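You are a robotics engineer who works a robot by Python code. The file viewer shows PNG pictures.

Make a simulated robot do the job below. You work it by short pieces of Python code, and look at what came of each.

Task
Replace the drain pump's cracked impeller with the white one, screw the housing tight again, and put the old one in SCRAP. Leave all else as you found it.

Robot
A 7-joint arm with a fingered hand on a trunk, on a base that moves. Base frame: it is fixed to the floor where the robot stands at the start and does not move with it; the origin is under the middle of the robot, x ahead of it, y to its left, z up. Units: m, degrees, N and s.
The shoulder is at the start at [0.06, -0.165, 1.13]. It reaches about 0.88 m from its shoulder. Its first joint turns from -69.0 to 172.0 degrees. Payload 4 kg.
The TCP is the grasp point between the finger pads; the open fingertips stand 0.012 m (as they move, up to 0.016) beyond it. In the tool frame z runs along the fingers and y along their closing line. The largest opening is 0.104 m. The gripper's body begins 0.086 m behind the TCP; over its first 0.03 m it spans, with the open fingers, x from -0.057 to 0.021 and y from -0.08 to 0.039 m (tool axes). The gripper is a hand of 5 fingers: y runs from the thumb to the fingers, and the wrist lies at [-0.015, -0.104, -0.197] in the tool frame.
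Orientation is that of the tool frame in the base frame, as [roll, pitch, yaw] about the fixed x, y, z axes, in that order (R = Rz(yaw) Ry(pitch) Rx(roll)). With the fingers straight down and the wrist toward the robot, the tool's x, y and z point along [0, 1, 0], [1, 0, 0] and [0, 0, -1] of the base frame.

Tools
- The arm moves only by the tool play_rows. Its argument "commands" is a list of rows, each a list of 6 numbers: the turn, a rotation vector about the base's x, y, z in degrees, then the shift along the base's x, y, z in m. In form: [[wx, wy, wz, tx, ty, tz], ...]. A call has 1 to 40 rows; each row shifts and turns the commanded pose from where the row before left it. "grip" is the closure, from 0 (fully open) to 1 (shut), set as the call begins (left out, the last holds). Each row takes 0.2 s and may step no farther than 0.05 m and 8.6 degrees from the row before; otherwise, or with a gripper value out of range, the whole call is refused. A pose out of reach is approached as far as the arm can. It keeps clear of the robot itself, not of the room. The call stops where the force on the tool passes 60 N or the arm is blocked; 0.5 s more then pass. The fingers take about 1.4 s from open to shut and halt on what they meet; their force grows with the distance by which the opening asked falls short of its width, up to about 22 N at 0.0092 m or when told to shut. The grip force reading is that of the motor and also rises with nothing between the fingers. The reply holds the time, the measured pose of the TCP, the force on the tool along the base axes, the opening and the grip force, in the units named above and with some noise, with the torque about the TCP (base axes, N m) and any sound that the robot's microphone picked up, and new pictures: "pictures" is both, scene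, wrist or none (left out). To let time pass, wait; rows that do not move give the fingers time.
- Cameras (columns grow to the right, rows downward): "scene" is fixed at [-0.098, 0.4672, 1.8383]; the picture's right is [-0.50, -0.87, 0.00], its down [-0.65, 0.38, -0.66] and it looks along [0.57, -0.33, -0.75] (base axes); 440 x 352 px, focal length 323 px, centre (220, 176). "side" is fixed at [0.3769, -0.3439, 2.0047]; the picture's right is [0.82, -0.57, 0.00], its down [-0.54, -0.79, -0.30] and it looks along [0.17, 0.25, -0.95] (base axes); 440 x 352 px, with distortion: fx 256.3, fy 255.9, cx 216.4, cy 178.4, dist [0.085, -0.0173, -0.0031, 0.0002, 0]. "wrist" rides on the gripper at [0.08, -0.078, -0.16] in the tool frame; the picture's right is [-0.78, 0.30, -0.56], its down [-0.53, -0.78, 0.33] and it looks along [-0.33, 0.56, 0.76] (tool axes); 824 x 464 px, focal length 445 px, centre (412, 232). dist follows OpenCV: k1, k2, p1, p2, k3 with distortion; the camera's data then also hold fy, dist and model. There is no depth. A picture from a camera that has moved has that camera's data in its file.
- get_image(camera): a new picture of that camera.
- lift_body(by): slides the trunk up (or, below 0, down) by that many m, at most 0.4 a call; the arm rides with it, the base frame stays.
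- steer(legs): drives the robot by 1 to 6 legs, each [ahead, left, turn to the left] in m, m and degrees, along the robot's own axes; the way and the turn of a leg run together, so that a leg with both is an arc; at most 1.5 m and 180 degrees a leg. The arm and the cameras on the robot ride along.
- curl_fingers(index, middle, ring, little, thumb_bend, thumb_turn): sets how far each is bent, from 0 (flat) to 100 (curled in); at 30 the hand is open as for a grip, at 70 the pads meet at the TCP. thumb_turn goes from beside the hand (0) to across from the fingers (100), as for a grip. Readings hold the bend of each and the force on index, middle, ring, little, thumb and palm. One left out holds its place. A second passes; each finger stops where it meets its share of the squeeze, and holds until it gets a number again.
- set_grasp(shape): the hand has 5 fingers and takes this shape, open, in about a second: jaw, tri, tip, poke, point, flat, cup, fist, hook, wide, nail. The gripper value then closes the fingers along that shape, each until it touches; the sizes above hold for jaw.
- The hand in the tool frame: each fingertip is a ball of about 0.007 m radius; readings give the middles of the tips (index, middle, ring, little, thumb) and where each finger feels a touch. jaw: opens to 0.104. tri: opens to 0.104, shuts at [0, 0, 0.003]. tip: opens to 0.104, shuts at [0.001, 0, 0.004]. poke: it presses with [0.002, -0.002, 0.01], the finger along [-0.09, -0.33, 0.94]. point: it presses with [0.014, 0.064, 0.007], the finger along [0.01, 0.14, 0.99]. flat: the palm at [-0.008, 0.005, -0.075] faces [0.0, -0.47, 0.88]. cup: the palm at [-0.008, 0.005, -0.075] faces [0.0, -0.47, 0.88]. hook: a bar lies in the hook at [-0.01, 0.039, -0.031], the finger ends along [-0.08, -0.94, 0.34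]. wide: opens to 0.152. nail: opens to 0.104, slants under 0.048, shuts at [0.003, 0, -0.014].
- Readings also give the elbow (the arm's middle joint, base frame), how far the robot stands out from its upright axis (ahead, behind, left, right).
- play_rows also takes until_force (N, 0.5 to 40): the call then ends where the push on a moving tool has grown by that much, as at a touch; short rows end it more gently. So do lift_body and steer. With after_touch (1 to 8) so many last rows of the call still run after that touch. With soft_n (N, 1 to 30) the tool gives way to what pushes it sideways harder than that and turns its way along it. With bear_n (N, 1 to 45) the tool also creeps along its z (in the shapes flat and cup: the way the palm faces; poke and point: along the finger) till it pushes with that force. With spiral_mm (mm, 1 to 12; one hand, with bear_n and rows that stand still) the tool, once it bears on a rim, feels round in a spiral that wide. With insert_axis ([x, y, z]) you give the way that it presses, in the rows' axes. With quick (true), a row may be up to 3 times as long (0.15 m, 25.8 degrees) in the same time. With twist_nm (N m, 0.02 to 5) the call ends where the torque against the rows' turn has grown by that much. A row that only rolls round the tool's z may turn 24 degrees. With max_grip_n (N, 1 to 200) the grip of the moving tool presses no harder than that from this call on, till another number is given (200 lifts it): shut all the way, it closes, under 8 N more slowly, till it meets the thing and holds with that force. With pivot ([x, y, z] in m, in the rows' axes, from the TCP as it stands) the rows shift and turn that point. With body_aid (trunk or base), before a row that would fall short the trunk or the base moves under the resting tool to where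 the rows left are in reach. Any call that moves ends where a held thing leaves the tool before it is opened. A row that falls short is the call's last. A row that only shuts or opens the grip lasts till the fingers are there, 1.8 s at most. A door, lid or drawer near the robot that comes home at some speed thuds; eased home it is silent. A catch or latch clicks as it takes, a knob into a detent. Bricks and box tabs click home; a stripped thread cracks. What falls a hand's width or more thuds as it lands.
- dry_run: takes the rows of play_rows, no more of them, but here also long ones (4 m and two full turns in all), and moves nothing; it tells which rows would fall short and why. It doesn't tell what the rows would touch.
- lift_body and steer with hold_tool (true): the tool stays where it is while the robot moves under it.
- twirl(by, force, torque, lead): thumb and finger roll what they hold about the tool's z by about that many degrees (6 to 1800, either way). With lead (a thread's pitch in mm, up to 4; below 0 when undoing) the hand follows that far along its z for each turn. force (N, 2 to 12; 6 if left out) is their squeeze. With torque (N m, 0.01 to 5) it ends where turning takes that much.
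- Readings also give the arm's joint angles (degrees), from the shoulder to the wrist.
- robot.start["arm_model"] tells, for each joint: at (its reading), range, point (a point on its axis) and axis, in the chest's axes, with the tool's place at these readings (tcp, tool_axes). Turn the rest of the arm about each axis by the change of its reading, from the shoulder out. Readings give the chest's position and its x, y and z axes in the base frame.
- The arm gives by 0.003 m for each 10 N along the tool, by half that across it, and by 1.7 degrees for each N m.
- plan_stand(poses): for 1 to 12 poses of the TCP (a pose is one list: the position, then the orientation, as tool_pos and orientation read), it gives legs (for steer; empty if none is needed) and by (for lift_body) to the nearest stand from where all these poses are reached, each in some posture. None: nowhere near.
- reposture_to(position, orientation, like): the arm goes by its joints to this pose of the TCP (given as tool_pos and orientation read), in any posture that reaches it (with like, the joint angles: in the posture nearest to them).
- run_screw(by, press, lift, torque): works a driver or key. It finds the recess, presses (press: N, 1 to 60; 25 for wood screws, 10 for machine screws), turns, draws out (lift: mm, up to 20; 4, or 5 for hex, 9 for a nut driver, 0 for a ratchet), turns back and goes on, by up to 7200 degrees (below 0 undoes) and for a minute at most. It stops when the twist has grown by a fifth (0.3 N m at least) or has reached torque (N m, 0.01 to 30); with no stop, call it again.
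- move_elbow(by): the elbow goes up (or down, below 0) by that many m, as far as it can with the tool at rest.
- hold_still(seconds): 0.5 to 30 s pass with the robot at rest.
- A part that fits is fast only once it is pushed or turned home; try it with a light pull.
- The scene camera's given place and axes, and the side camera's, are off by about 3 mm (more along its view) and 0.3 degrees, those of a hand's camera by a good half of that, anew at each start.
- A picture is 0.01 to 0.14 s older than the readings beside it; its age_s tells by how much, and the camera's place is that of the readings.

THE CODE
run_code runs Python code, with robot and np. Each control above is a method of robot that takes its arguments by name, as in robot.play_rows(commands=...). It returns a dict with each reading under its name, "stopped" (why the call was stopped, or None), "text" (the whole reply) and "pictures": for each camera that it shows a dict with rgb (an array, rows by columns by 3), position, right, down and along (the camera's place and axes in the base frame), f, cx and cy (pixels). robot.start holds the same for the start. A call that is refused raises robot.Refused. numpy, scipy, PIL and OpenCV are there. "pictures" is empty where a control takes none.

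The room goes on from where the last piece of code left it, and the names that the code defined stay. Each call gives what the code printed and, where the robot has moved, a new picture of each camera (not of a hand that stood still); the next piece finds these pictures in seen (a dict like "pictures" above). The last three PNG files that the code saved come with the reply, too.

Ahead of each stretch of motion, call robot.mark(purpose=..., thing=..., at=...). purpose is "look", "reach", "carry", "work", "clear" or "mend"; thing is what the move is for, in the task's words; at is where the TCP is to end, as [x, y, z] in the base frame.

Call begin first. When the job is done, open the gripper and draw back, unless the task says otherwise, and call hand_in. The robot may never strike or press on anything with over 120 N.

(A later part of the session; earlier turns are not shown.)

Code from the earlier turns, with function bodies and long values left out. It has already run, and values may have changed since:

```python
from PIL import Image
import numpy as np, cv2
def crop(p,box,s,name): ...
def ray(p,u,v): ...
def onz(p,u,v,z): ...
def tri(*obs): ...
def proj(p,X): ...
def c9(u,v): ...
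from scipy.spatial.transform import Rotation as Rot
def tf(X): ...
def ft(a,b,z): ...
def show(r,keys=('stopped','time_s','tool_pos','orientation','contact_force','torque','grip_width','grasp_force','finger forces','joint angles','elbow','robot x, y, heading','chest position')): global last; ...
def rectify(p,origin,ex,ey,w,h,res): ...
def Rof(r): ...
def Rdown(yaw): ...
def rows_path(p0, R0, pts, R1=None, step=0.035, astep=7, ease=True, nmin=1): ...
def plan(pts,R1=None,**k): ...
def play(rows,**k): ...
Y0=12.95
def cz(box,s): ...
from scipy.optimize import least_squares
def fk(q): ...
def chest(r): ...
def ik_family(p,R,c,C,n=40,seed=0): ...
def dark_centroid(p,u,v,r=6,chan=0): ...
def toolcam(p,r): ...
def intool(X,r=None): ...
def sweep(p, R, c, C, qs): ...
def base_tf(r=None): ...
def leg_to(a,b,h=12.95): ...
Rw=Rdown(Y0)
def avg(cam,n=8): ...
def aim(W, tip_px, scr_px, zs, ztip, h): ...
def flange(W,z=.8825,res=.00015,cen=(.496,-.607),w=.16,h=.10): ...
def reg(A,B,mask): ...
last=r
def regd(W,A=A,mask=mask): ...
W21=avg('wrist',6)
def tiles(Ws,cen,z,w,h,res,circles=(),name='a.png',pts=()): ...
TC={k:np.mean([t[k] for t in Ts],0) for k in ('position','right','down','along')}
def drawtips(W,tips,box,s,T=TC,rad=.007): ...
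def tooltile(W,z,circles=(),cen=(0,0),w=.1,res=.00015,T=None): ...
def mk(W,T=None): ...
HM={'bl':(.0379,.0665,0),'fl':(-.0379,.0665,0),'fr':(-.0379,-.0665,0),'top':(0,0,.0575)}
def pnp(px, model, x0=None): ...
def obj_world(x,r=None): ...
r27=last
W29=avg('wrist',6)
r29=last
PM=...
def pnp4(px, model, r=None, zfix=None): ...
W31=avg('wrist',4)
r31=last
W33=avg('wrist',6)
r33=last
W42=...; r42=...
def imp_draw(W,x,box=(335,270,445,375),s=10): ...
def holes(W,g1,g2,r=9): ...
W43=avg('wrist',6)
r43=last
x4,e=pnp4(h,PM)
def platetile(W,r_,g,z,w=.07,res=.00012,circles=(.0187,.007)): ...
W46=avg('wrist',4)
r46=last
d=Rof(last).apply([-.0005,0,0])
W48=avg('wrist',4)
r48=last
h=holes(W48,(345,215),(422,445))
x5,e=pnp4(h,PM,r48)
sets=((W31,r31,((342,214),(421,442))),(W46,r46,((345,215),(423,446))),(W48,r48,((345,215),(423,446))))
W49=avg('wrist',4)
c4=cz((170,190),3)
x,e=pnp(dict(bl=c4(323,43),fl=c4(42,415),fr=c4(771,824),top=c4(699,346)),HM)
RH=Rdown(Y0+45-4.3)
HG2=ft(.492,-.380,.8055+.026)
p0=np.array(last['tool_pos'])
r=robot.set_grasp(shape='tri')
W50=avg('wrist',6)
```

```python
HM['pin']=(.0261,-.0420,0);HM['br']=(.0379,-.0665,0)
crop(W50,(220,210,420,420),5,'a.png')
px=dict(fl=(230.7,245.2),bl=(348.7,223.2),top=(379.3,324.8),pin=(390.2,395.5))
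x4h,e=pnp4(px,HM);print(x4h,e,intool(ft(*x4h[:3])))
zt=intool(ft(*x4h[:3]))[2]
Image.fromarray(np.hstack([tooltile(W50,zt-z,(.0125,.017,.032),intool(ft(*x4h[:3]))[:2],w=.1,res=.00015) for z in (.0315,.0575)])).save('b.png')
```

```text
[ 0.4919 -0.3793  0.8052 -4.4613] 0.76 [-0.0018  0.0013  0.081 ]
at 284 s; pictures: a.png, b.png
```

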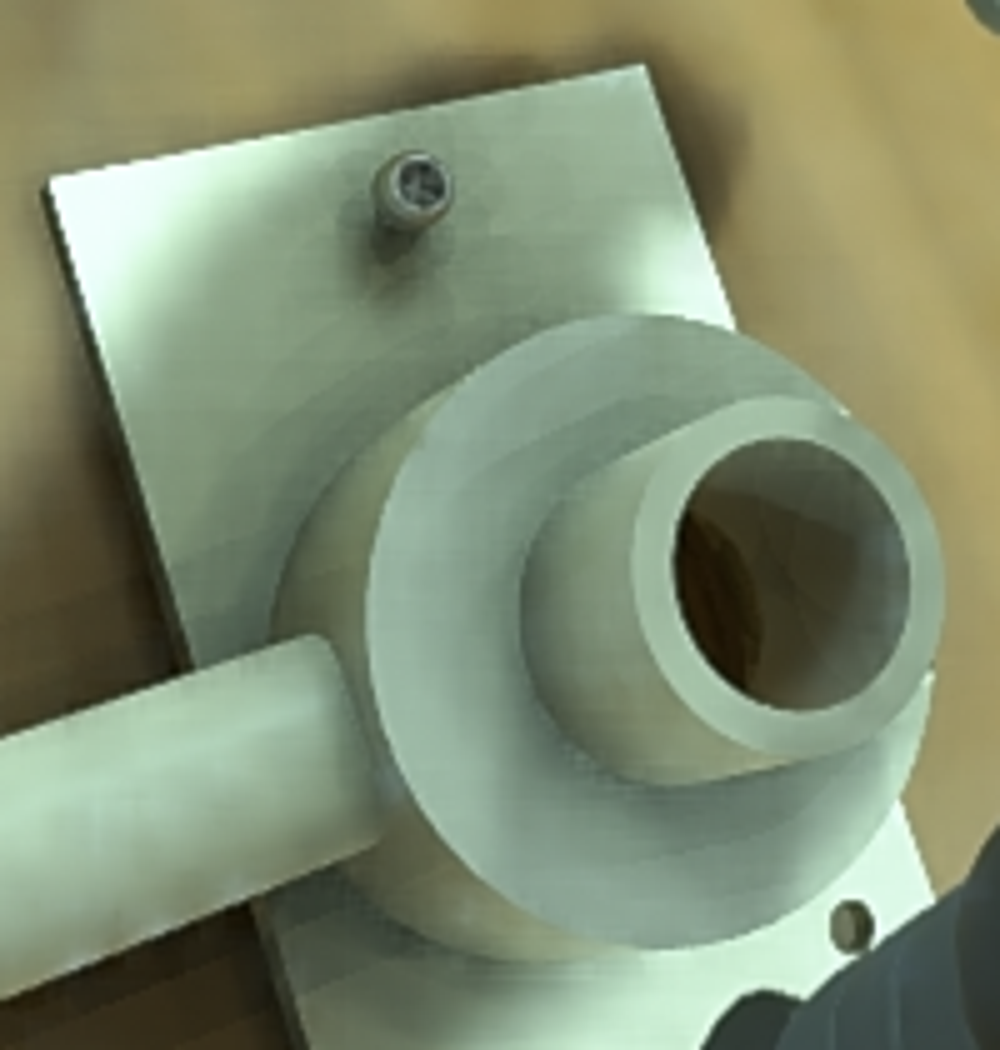

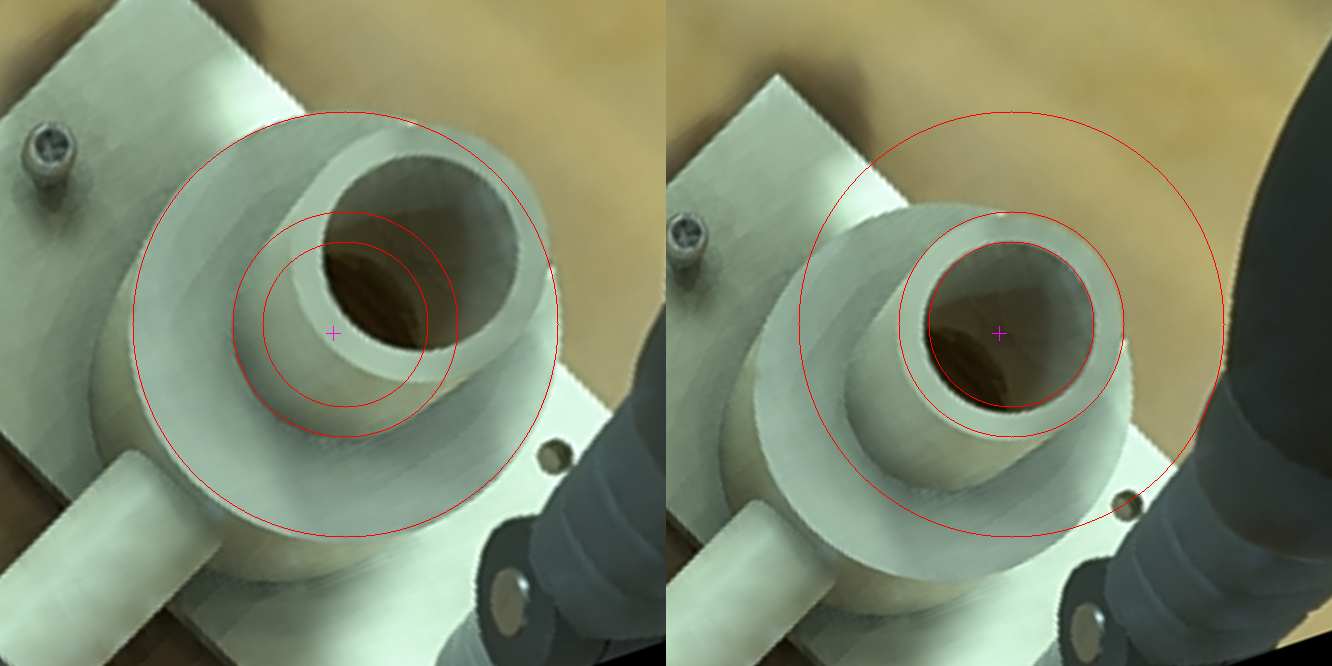

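```python
tg=ft(*x4h[:3])-RH.apply([-.0003,.0003,.026])
r=play(plan([tg],RH,step=.015),grip=0.1)
print(r['fingertips'])
W51=avg('wrist',3);r51=last
r=play([[0]*6],grip=1.0)
if r['grasp_force']<18: r=play([[0]*6]*3)
print(r['fingertips'])
W52=avg('wrist',4);r52=last
Image.fromarray(W51['rgb']).save('a.png')
```

```text
stopped None
time_s 287.3
tool_pos [0.5632, -0.2594, 0.8326]
orientation [-179.9, -0.1, 143.5]
contact_force [0.8, 0.3, -0.8]
torque [0.01, 0.02, 0.01]
grip_width 0.091
grasp_force 0.1
finger forces [0.0, 0.0, 0.0, 0.0, 0.0, 0.1]
joint angles [33.8, 23.9, -61.3, 92.6, 30.4, -54.7, 17.1]
elbow [0.377, -0.641, 1.0402]
robot x, y, heading [0.0758, -0.4143, 12.5]
chest position [0.0793, -0.416, 1.3022]
* joints allow a turn about the tool's z of [110.0, -170.0]
table frame [ 0.4907 -0.379   0.8326]
[[0.0073, 0.0535, 0.0044], [-0.0095, 0.054, 0.0047], [-0.0252, -0.0068, -0.0546], [-0.0369, -0.0084, -0.0607], [-0.0001, -0.0548, 0.0027]]
stopped None
time_s 289.2
tool_pos [0.5633, -0.2592, 0.8329]
orientation [180.0, -0.1, 143.5]
contact_force [0.7, 0.7, 0.3]
torque [0.02, 0.01, -0.02]
grip_width 0.0545
grasp_force 21.7
finger forces [11.2, 10.7, 0.1, 0.0, 20.7, 0.1]
joint angles [33.8, 24.0, -61.3, 92.7, 30.4, -54.6, 17.1]
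elbow [0.377, -0.641, 1.0402]
robot x, y, heading [0.0758, -0.4143, 12.5]
chest position [0.0793, -0.4159, 1.3022]
* mean force [0.01, -0.02, -0.17]
* touch [[0.0076, 0.0326, 0.0042], [-0.0077, 0.0322, 0.0043], None, None, [0.0011, -0.0315, 0.0029]]
* joints allow a turn about the tool's z of [110.0, -170.0]
table frame [ 0.4909 -0.3788  0.8329]
[[0.0085, 0.0365, 0.004], [-0.0092, 0.0363, 0.0046], [-0.025, -0.007, -0.0598], [-0.0361, -0.008, -0.0658], [0.0001, -0.0348, 0.0026]]
at 289 s; pictures: scene, wrist, side, a.png
```

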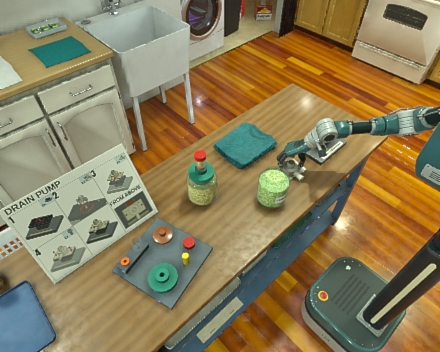

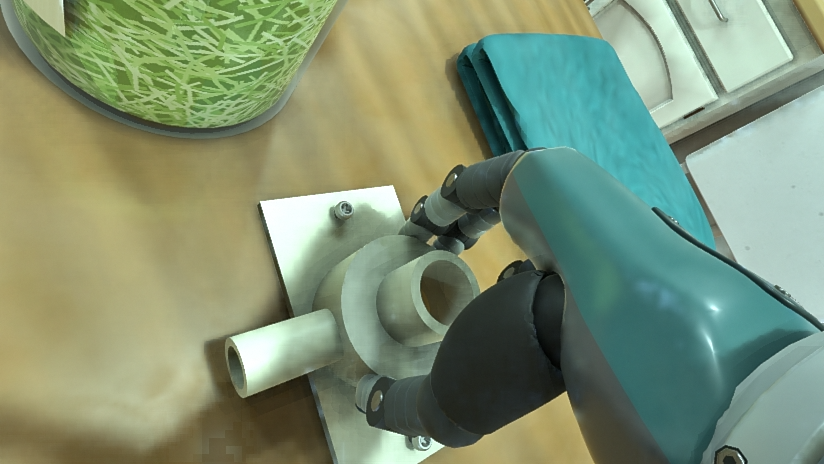

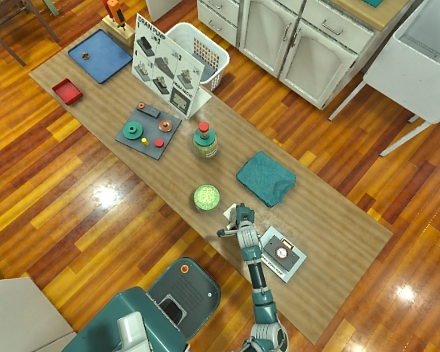

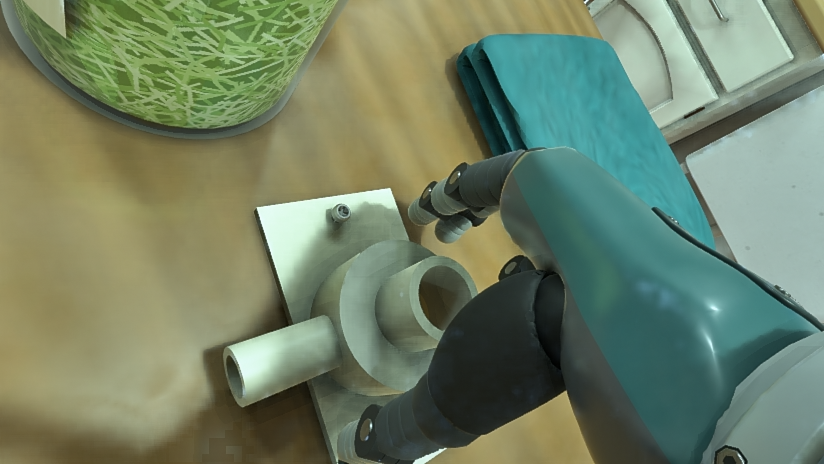

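```python
PL=ft(.4952,-.6055,.8765)
robot.mark(purpose='carry',thing='pump housing, back onto the pump',at=list(map(float,PL+[0,0,.031])))
p0=np.array(last['tool_pos'])
RH2=Rdown(Y0+45+0.5)
rows=[[0,0,0,0,0,.002],[0,0,0,0,0,.004],[0,0,0,0,0,.007]]
p1=p0+[0,0,.013]
rows+=rows_path(p1,Rof(last),[p0+[0,0,.14],PL+[0,0,.105],PL+[0,0,.062]],RH2,step=.025)
tr=p0+np.cumsum(np.array(rows)[:,3:],0);print(np.array([tf(t)[1:] for t in tr]).T)
r=play(rows)
W53=avg('wrist',6);r53=last
Image.fromarray(W53['rgb']).crop((120,140,520,464)).resize((1400,1134),Image.BICUBIC).save('a.png')
```

```text
[[-0.3788 -0.3788 -0.3788 -0.3788 -0.3788 -0.3798 -0.3845 -0.3974 -0.4181 -0.4415 -0.4658 -0.4903 -0.5149 -0.5395 -0.5641 -0.5883 -0.6054 -0.6055
  -0.6055]
 [ 0.8349  0.8389  0.8459  0.857   0.8816  0.9062  0.9302  0.9508  0.9638  0.9711  0.9752  0.9771  0.9778  0.9778  0.9766  0.9726  0.9569  0.9434
   0.9385]]
stopped None
time_s 293.4
tool_pos [0.6197, -0.4823, 0.9363]
orientation [180.0, 0.1, 148.7]
contact_force [-0.2, 0.2, -0.2]
torque [0.01, 0.01, 0.02]
grip_width 0.0532
grasp_force 21.3
finger forces [10.8, 10.3, 0.0, 0.0, 20.6, 0.1]
joint angles [33.7, 56.0, -46.0, 104.1, 68.5, -54.0, -12.4]
elbow [0.3506, -0.804, 1.1393]
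robot x, y, heading [0.0758, -0.4143, 12.5]
chest position [0.0795, -0.4179, 1.3035]
* touch [[0.0094, 0.0315, 0.0042], [-0.0082, 0.032, 0.0039], None, None, [0.0009, -0.0309, 0.0021]]
* joints allow a turn about the tool's z of [110.0, -170.0]
table frame [ 0.4959 -0.6089  0.9363]
at 293 s; pictures: scene, wrist, side, a.png
```

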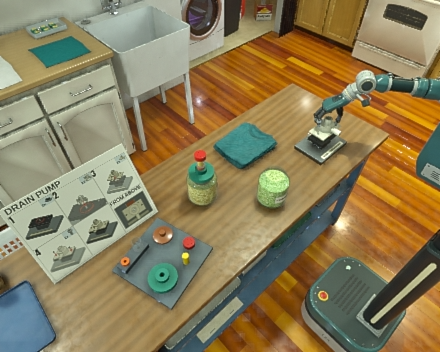

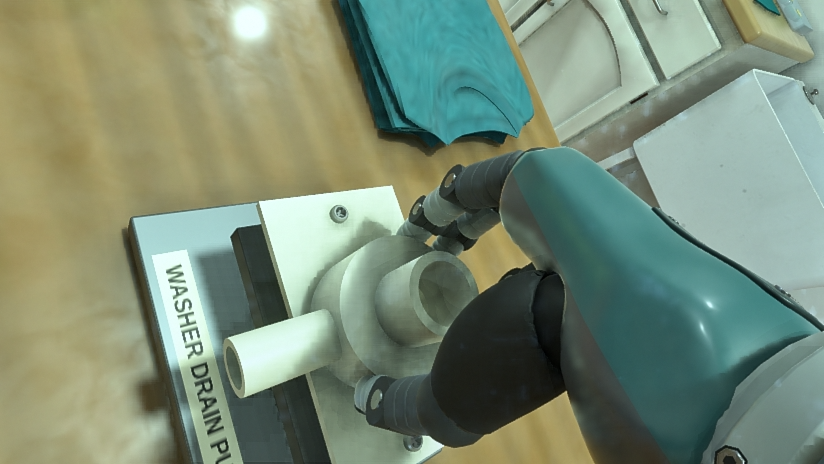

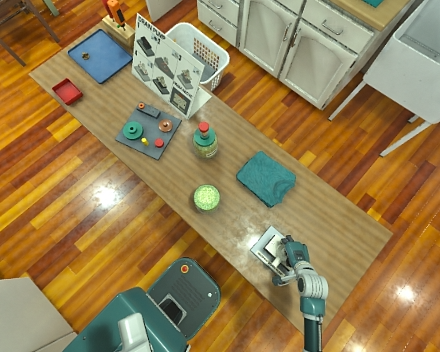

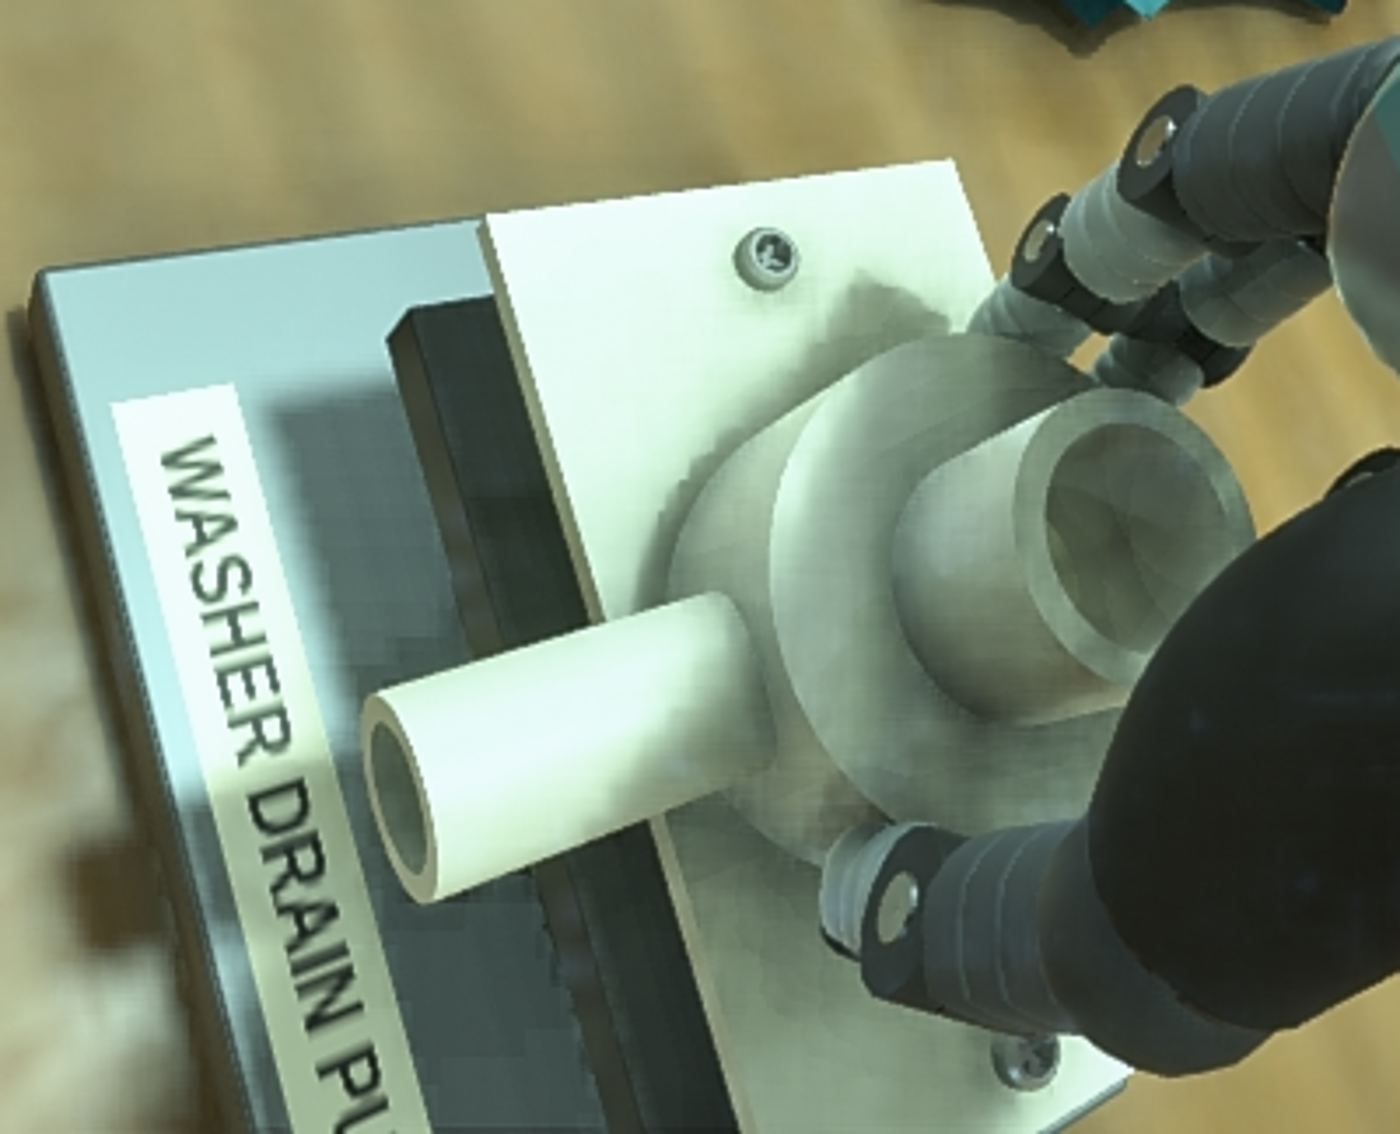

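```python
def worldcam(W,r_):
    Rt=Rof(r_);T=mk(W);T['position']=np.array(r_['tool_pos'])+Rt.apply(TC['position'])
    for k in ('right','down','along'): T[k]=Rt.apply(TC[k])
    return T
def edge_line(W,p0,p1,n=25,half=3.0,sign=None):
    # subpixel edge points between two approximate image points, then a line fit
    g=cv2.cvtColor(W['rgb'],cv2.COLOR_RGB2GRAY).astype(np.float32)
    p0=np.array(p0,float);p1=np.array(p1,float);t=(p1-p0)/np.linalg.norm(p1-p0);nn=np.array([-t[1],t[0]]);P=[]
    s=np.arange(-half,half+.01,.1)
    for u in np.linspace(0,1,n):
        c=p0+(p1-p0)*u
        prof=np.mean([cv2.remap(g,(c[0]+k*t[0]+s*nn[0]-.5).astype(np.float32)[None],(c[1]+k*t[1]+s*nn[1]-.5).astype(np.float32)[None],cv2.INTER_CUBIC)[0] for k in (-1.5,-.5,.5,1.5)],0)
        d=np.gradient(cv2.GaussianBlur(prof[None],(0,0),4)[0]);d=np.abs(d) if sign is None else d*sign
        P.append(c+s[np.argmax(d)]*nn)
    return np.array(P)
# reference: W33, plate pose known from its holes
x33,_=pnp4(holes(W33,(311,238),(377,438)),PM,r33);T33=worldcam(W33,r33)
def toplate(X,x): return Rot.from_euler('z',-(12.95+x[3]),degrees=True).apply(X-ft(*x[:3]))
print('plate fl in W33',toplate(onz(T33,239.2,232.0,x33[2]),x33),'bl',toplate(onz(T33,360.5,212,x33[2]),x33))
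g33=cv2.cvtColor(W33['rgb'],cv2.COLOR_RGB2GRAY)
m=np.zeros_like(g33);cv2.fillPoly(m,[np.array([[150,250],[194,245],[215,330],[236,455],[205,455],[170,340]])],255)
f0=cv2.goodFeaturesToTrack(g33,40,.05,6,mask=m).reshape(-1,2)
f0=np.vstack([f0,[[133.5,223],[238.7,231.5]]]).astype(np.float32)
zs=np.r_[np.full(len(f0)-1,x33[2]-.057),x33[2]]
REF={i:toplate(onz(T33,p[0]+.5,p[1]+.5,z),x33) for i,(p,z) in enumerate(zip(f0,zs))}
def plate_pose(W,r_,x0):
    g=cv2.cvtColor(W['rgb'],cv2.COLOR_RGB2GRAY);T=worldcam(W,r_)
    f1=np.array([proj(T,ft(*x0[:3])+Rot.from_euler('z',12.95+x0[3],degrees=True).apply(REF[i]))-.5 for i in REF],np.float32)
    f1,st,err=cv2.calcOpticalFlowPyrLK(g33,g,f0.reshape(-1,1,2),f1.reshape(-1,1,2),winSize=(13,13),maxLevel=1,flags=cv2.OPTFLOW_USE_INITIAL_FLOW)
    f1=f1.reshape(-1,2)+.5;ok=[i for i in REF if st[i] and 0<f1[i,1]<458]
    for it in range(4):
        x,e=pnp4({i:f1[i] for i in ok},REF,r_)
        res={i:np.linalg.norm(proj(T,ft(*x[:3])+Rot.from_euler('z',12.95+x[3],degrees=True).apply(REF[i]))-f1[i]) for i in ok}
        th=max(.5,2*np.median(list(res.values())));ok=[i for i in ok if res[i]<th]
    return x,len(ok),e,[i for i in ok if i>=len(f0)-2]
xp,n,e,c_=plate_pose(W53,r53,x33);print('plate',xp,n,e,c_,intool(ft(*xp[:3])))
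print('check W43',plate_pose(W43,r43,x4),x4)
c35=cz((120,140),3.5)
fe=edge_line(W53,c35(497,235),c35(600,600),half=2);fe2=edge_line(W53,c35(668,835),c35(748,1120),half=2)
le=edge_line(W53,c35(510,211),c35(935,160),half=2)
def house_pose(W,r_,pts,lines,free_tilt=False):
    T=worldcam(W,r_)
    def f(x):
        R=Rot.from_euler('z',12.95+x[3],degrees=True)*(Rot.from_rotvec([x[4],x[5],0],degrees=True))
        o=ft(*x[:3]);res=[(proj(T,o+R.apply(HM[k]))-np.array(v))*2 for k,v in pts.items()]
        for (ka,kb),P in lines:
            a,b=proj(T,o+R.apply(HM[ka])),proj(T,o+R.apply(HM[kb]));t=(b-a)/np.linalg.norm(b-a)
            res.append(((P-a)@np.array([-t[1],t[0]]))*.4)
        res.append(x[4:]*(.01 if free_tilt else 100))
        return np.concatenate(res)
    s=least_squares(f,[.495,-.607,.91,0,0,0],x_scale=[.001]*3+[1]*3,loss='soft_l1');return s.x,np.abs(s.fun).max()
pts=dict(fl=c35(488,214),bl=c35(952,158),top=c35(1137,540));lines=[(('fl','fr'),np.vstack([fe,fe2])),(('fl','bl'),le)]
for ft_ in (False,True): print(house_pose(W53,r53,pts,lines,ft_))
xh,_=house_pose(W53,r53,pts,lines)
```

```text
plate fl in W33 [-0.037   0.0663  0.    ] bl [0.037  0.0658 0.    ]
plate [ 0.4954 -0.6067  0.8771  0.2497] 41 0.41 [40] [0.002  0.0013 0.0592]
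check W43 (array([ 0.4959, -0.605 ,  0.876 ,  0.2803]), 42, np.float64(0.39), [40, 41]) [ 0.496  -0.6049  0.8756  0.194 ]
(array([ 0.4981, -0.6059,  0.9078, -0.3298,  0.0007, -0.0007]), np.float64(4.8481565213687645))
(array([ 0.4986, -0.6057,  0.907 ,  0.0569,  0.9425, -0.7369]), np.float64(0.6666424267237229))
at 293 s; pictures: none, as the robot has not moved
```

```python
for k in ('bl','fl','fr','br'): HM[k]=(np.sign(HM[k][0])*.0373,np.sign(HM[k][1])*.0662,0)
p2=dict(fl=pts['fl'],bl=pts['bl'],h1=c35(768,259),h2=c35(1027,1058));HM['h1']=(0,.0555,.002);HM['h2']=(0,-.0555,.002)
print(house_pose(W53,r53,p2,lines));xh,_=house_pose(W53,r53,p2,lines)
dd=xp-xh[:4];print(dd)
d=ft(dd[0],dd[1],0);dz=(xp[2]+.0155)-xh[2];print(dz)
rows=[[0,0,dd[3]*f,d[0]*f,d[1]*f,dz*g] for f,g in ((.5,.15),(.35,.35),(.15,.35),(0,.15))]
r=play(rows)
W54=avg('wrist',6);r54=last
xp2,n,e,c_=plate_pose(W54,r54,xp);print('plate',xp2,n,e,c_)
fe=edge_line(W54,c35(497,235),c35(600,600),half=2);fe2=edge_line(W54,c35(668,835),c35(748,1120),half=2);le=edge_line(W54,c35(510,211),c35(935,160),half=2)
lines=[(('fl','fr'),np.vstack([fe,fe2])),(('fl','bl'),le)]
xh2,e=house_pose(W54,r54,p2,lines);print(xh2,e,xp2-xh2[:4])
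Image.fromarray(W54['rgb']).crop((120,140,520,464)).resize((1400,1134),Image.BICUBIC).save('a.png')
```

```text
(array([ 0.4954, -0.6073,  0.9125, -0.3189,  0.0002,  0.0001]), np.float64(5.087401098497992))
[-0.      0.0007 -0.0354  0.5685]
-0.019858503121437776
stopped None
time_s 294.5
tool_pos [0.6214, -0.4796, 0.9187]
orientation [-180.0, 0.0, 149.2]
contact_force [0.0, 0.3, -1.6]
torque [-0.01, 0.02, 0.04]
grip_width 0.0532
grasp_force 22.1
finger forces [10.9, 10.3, 0.0, 0.0, 20.7, 0.1]
joint angles [32.6, 54.9, -46.7, 102.1, 68.2, -52.2, -14.4]
elbow [0.3495, -0.8007, 1.1359]
robot x, y, heading [0.0758, -0.4143, 12.5]
chest position [0.0795, -0.4179, 1.3035]
* touch [[0.009, 0.0322, 0.0041], [-0.0074, 0.0321, 0.0042], None, None, [0.0014, -0.0311, 0.0033]]
* joints allow a turn about the tool's z of [110.0, -170.0]
table frame [ 0.4981 -0.6067  0.9187]
plate [ 0.4968 -0.6054  0.8782  0.2712] 37 0.36 [40]
[ 0.4977 -0.605   0.8951  0.2981  0.0002  0.0001] 5.300416356087453 [-0.0009 -0.0004 -0.0168 -0.0269]
at 295 s; pictures: scene, wrist, side, a.png
```

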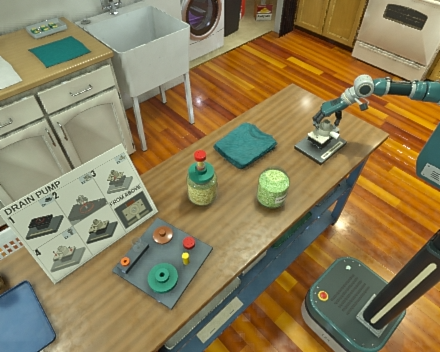

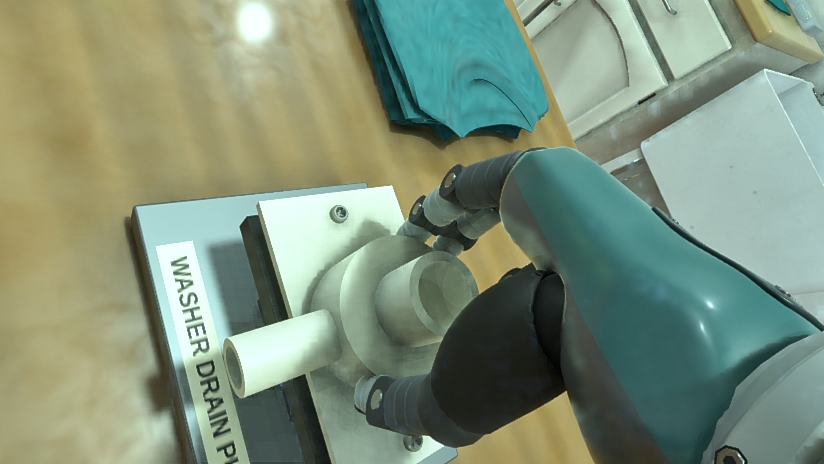

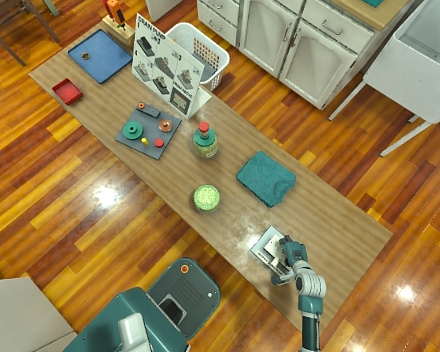

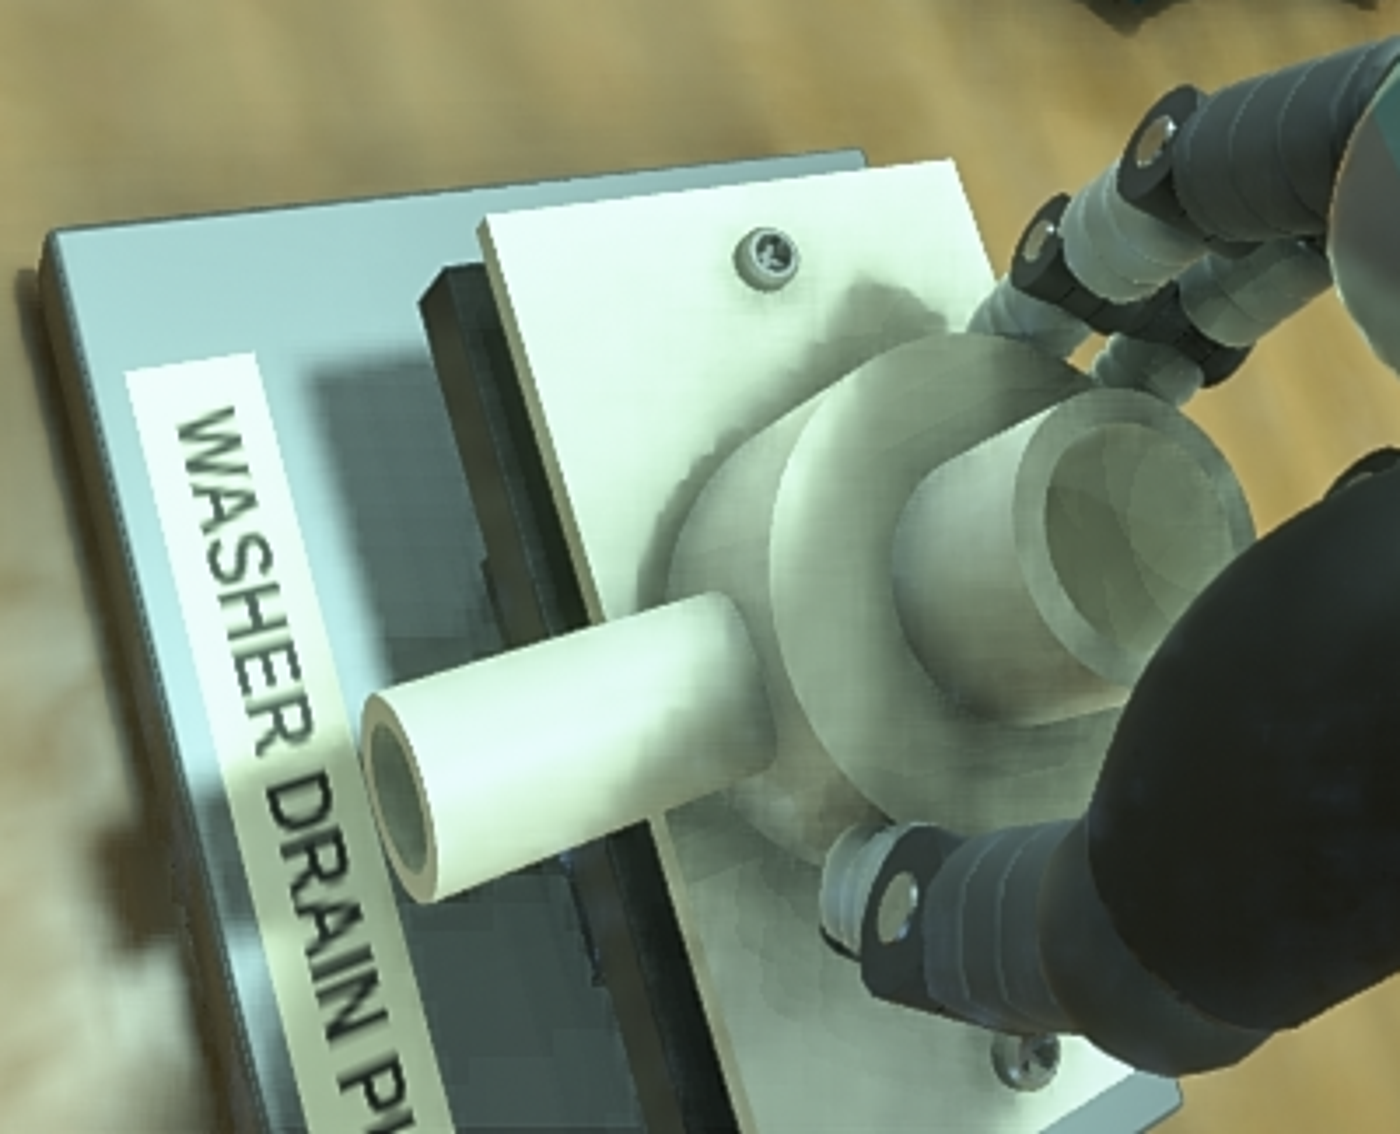

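```python
d=ft(-.003,0.0,0)
r=play([[0,0,0,*(d*.6)],[0,0,0,*(d*.4)]])
W55=avg('wrist',6);r55=last
xp3,n,e,c_=plate_pose(W55,r55,xp2);print('plate',xp3,n,e,c_,intool(ft(*xp3[:3])))
for k in ('bl','fl','fr','br'): HM[k]=(np.sign(HM[k][0])*.0379,np.sign(HM[k][1])*.0665,0)
xh3,e=house_pose(W55,r55,dict(fl=pts['fl'],bl=pts['bl']),lines);print(xh3,e,intool(ft(*xh3[:3])),xp3-xh3[:4])
Image.fromarray(W55['rgb']).crop((120,140,520,464)).resize((1400,1134),Image.BICUBIC).save('a.png')
```

```text
stopped None
time_s 295.2
tool_pos [0.6175, -0.4798, 0.9158]
orientation [-180.0, 0.0, 149.2]
contact_force [0.3, -0.2, -1.2]
torque [-0.01, -0.05, -0.01]
grip_width 0.0532
grasp_force 21.8
finger forces [10.9, 10.4, 0.0, 0.0, 20.6, 0.0]
joint angles [32.1, 55.1, -46.7, 102.6, 67.8, -51.9, -13.9]
elbow [0.3478, -0.802, 1.1365]
robot x, y, heading [0.0758, -0.4143, 12.5]
chest position [0.0794, -0.4179, 1.3035]
* touch [[0.0091, 0.0323, 0.0043], [-0.0073, 0.0316, 0.0035], None, None, [-0.0002, -0.0316, 0.0029]]
* joints allow a turn about the tool's z of [110.0, -170.0]
table frame [ 0.4943 -0.606   0.9158]
plate [ 0.4958 -0.6053  0.8764  0.3142] 40 0.43 [40] [-0.0007  0.0015  0.0394]
[ 0.4959 -0.6033  0.8892  0.4614  0.0001 -0.0001] 1.082088086478052 [0.0007 0.003  0.0266] [-0.0001 -0.002  -0.0128 -0.1473]
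at 295 s; pictures: scene, wrist, side, a.png
```

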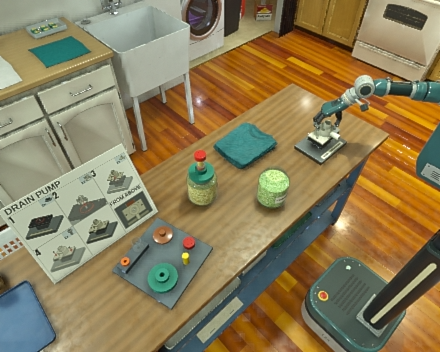

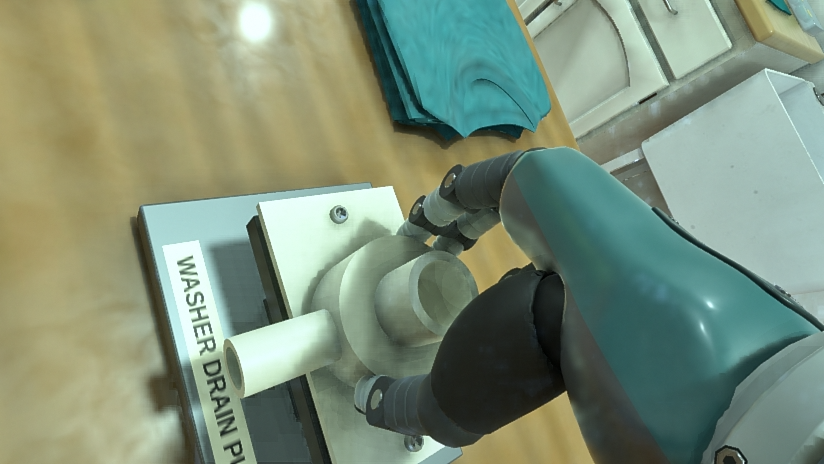

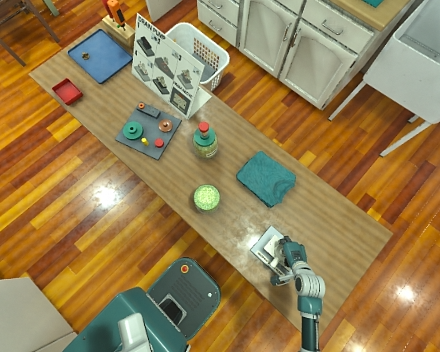

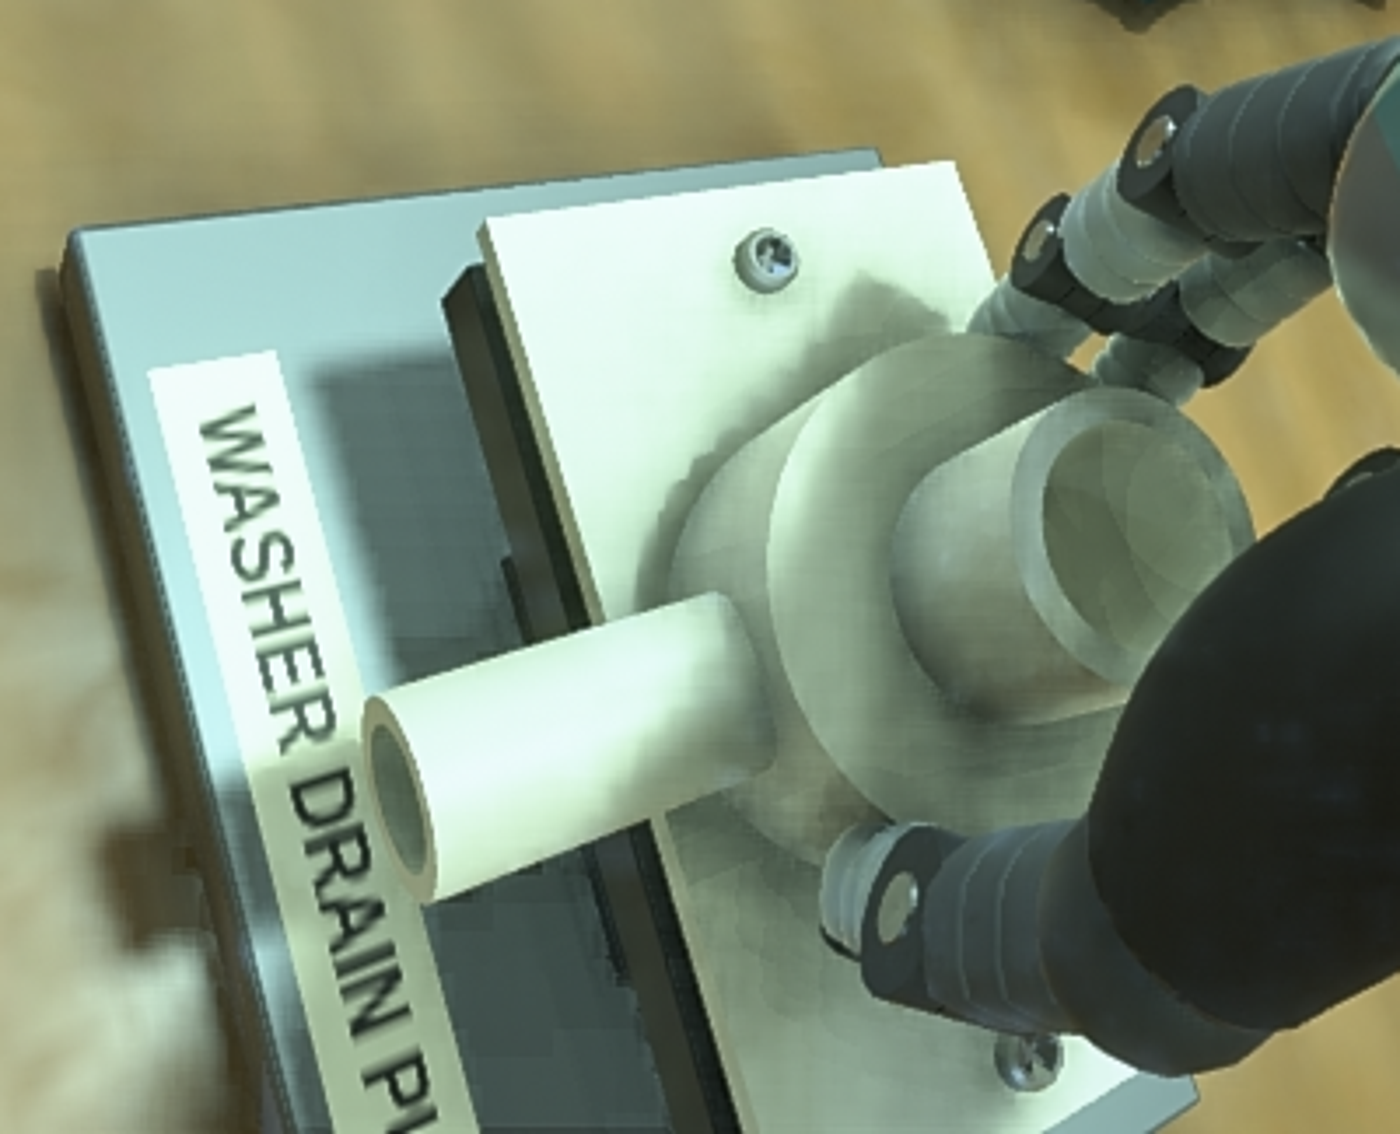

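```python
d=ft(-.0003,-.0011,0)
r=play([[0,0,0,d[0],d[1],-.0005]]+[[0,0,0,0,0,-.0012]]*11,until_force=5)
W56=avg('wrist',6);r56=last
xp4,n,e,c_=plate_pose(W56,r56,xp3);print('plate',xp4,n,e,c_,intool(ft(*xp4[:3])))
Image.fromarray(W56['rgb']).crop((120,140,520,464)).resize((1400,1134),Image.BICUBIC).save('a.png')
```

```text
stopped stopped in row 11: the force on the tool changed by as much as was asked; the commanded pose now lies on the row's line, as far along as the tool got
time_s 298.0
tool_pos [0.6164, -0.4809, 0.9073]
orientation [-179.9, -0.1, 149.2]
contact_force [0.9, -0.7, 0.9]
torque [-0.02, 0.01, 0.0]
grip_width 0.053
grasp_force 21.9
finger forces [11.1, 10.4, 0.1, 0.0, 20.7, 0.0]
joint angles [31.6, 54.8, -46.9, 101.7, 67.8, -51.1, -14.8]
elbow [0.3461, -0.8002, 1.1343]
robot x, y, heading [0.0758, -0.4143, 12.5]
chest position [0.0794, -0.4179, 1.3034]
* touch [[0.0088, 0.0323, 0.0039], [-0.0077, 0.0321, 0.0039], None, None, [0.001, -0.0305, 0.0031]]
* joints allow a turn about the tool's z of [110.0, -170.0]
* stopped in row 11 the force on the tool changed by as much as was asked; the commanded pose now lies on the row's line, as far along as the tool got
table frame [ 0.493  -0.6068  0.9073]
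plate [ 0.4946 -0.6048  0.8766  0.2637] 36 0.41 [40] [0.0001 0.0026 0.0307]
at 298 s; pictures: scene, wrist, side, a.png
```

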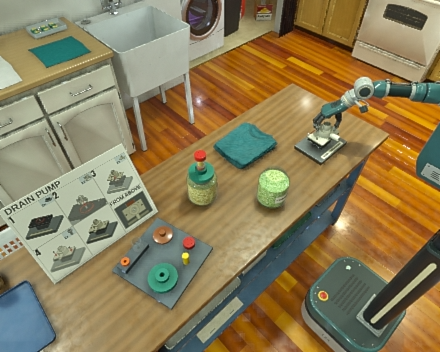

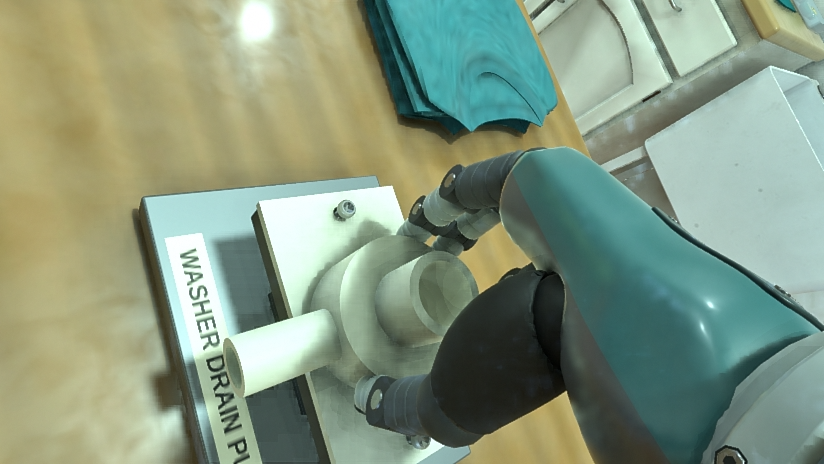

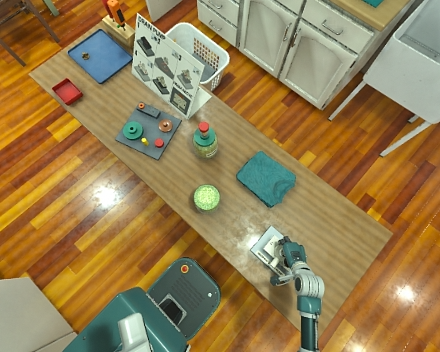

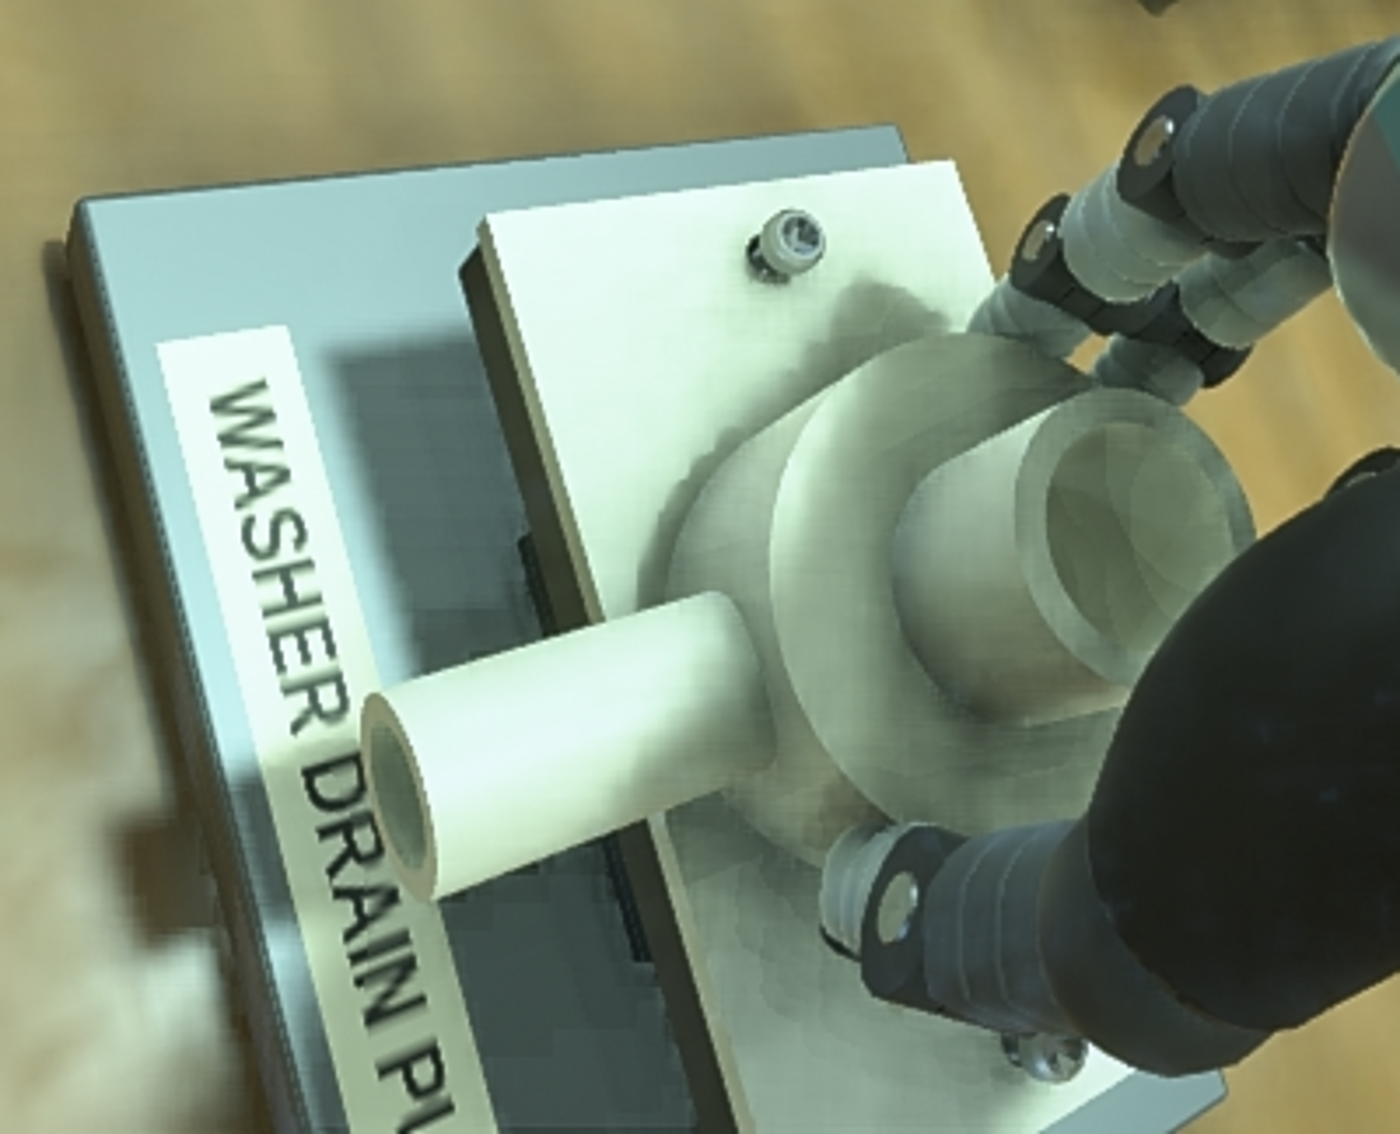

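```python
robot.mark(purpose='clear',thing='pump housing',at=list(map(float,ft(.47,-.56,1.03))))
r=play([[0]*6],grip=0.15)
p0=np.array(last['tool_pos'])
r=play(plan([p0+[0,0,.09],ft(.47,-.575,1.04)],Rw,step=.03))
W57=avg('wrist',6);r57=last;D57=avg('side',6)
crop(W57,(230,220,480,450),5,'a.png')
Image.fromarray(np.vstack([flange(W21),flange(W57)])).save('b.png')
```

```text
stopped None
time_s 299.7
tool_pos [0.6169, -0.482, 0.9076]
orientation [-180.0, 0.0, 149.2]
contact_force [-0.1, 0.3, -0.1]
torque [0.02, -0.02, -0.03]
grip_width 0.0908
grasp_force 0.1
finger forces [0.0, 0.1, 0.0, 0.0, 0.1, 0.0]
joint angles [31.4, 54.8, -46.9, 101.7, 67.7, -50.9, -14.7]
elbow [0.3453, -0.802, 1.1327]
robot x, y, heading [0.0758, -0.4143, 12.5]
chest position [0.0794, -0.4179, 1.3035]
* mean force [0.33, -0.12, 0.2]
* joints allow a turn about the tool's z of [110.0, -170.0]
table frame [ 0.4932 -0.608   0.9076]
stopped None
time_s 302.2
tool_pos [0.5861, -0.454, 1.0399]
orientation [-179.9, 0.1, 103.1]
contact_force [-0.4, 0.6, 1.3]
torque [0.0, -0.05, -0.03]
grip_width 0.0907
grasp_force 0.0
finger forces [0.0, 0.1, 0.0, 0.0, 0.1, 0.1]
joint angles [37.9, 48.3, -41.2, 127.4, 34.9, -91.0, 52.6]
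elbow [0.3767, -0.769, 1.1253]
robot x, y, heading [0.0758, -0.4143, 12.5]
chest position [0.0792, -0.4175, 1.3035]
* joints allow a turn about the tool's z of [100.0, -230.0]
table frame [ 0.4695 -0.5738  1.0399]
at 302 s; pictures: scene, wrist, side, a.png, b.png
```

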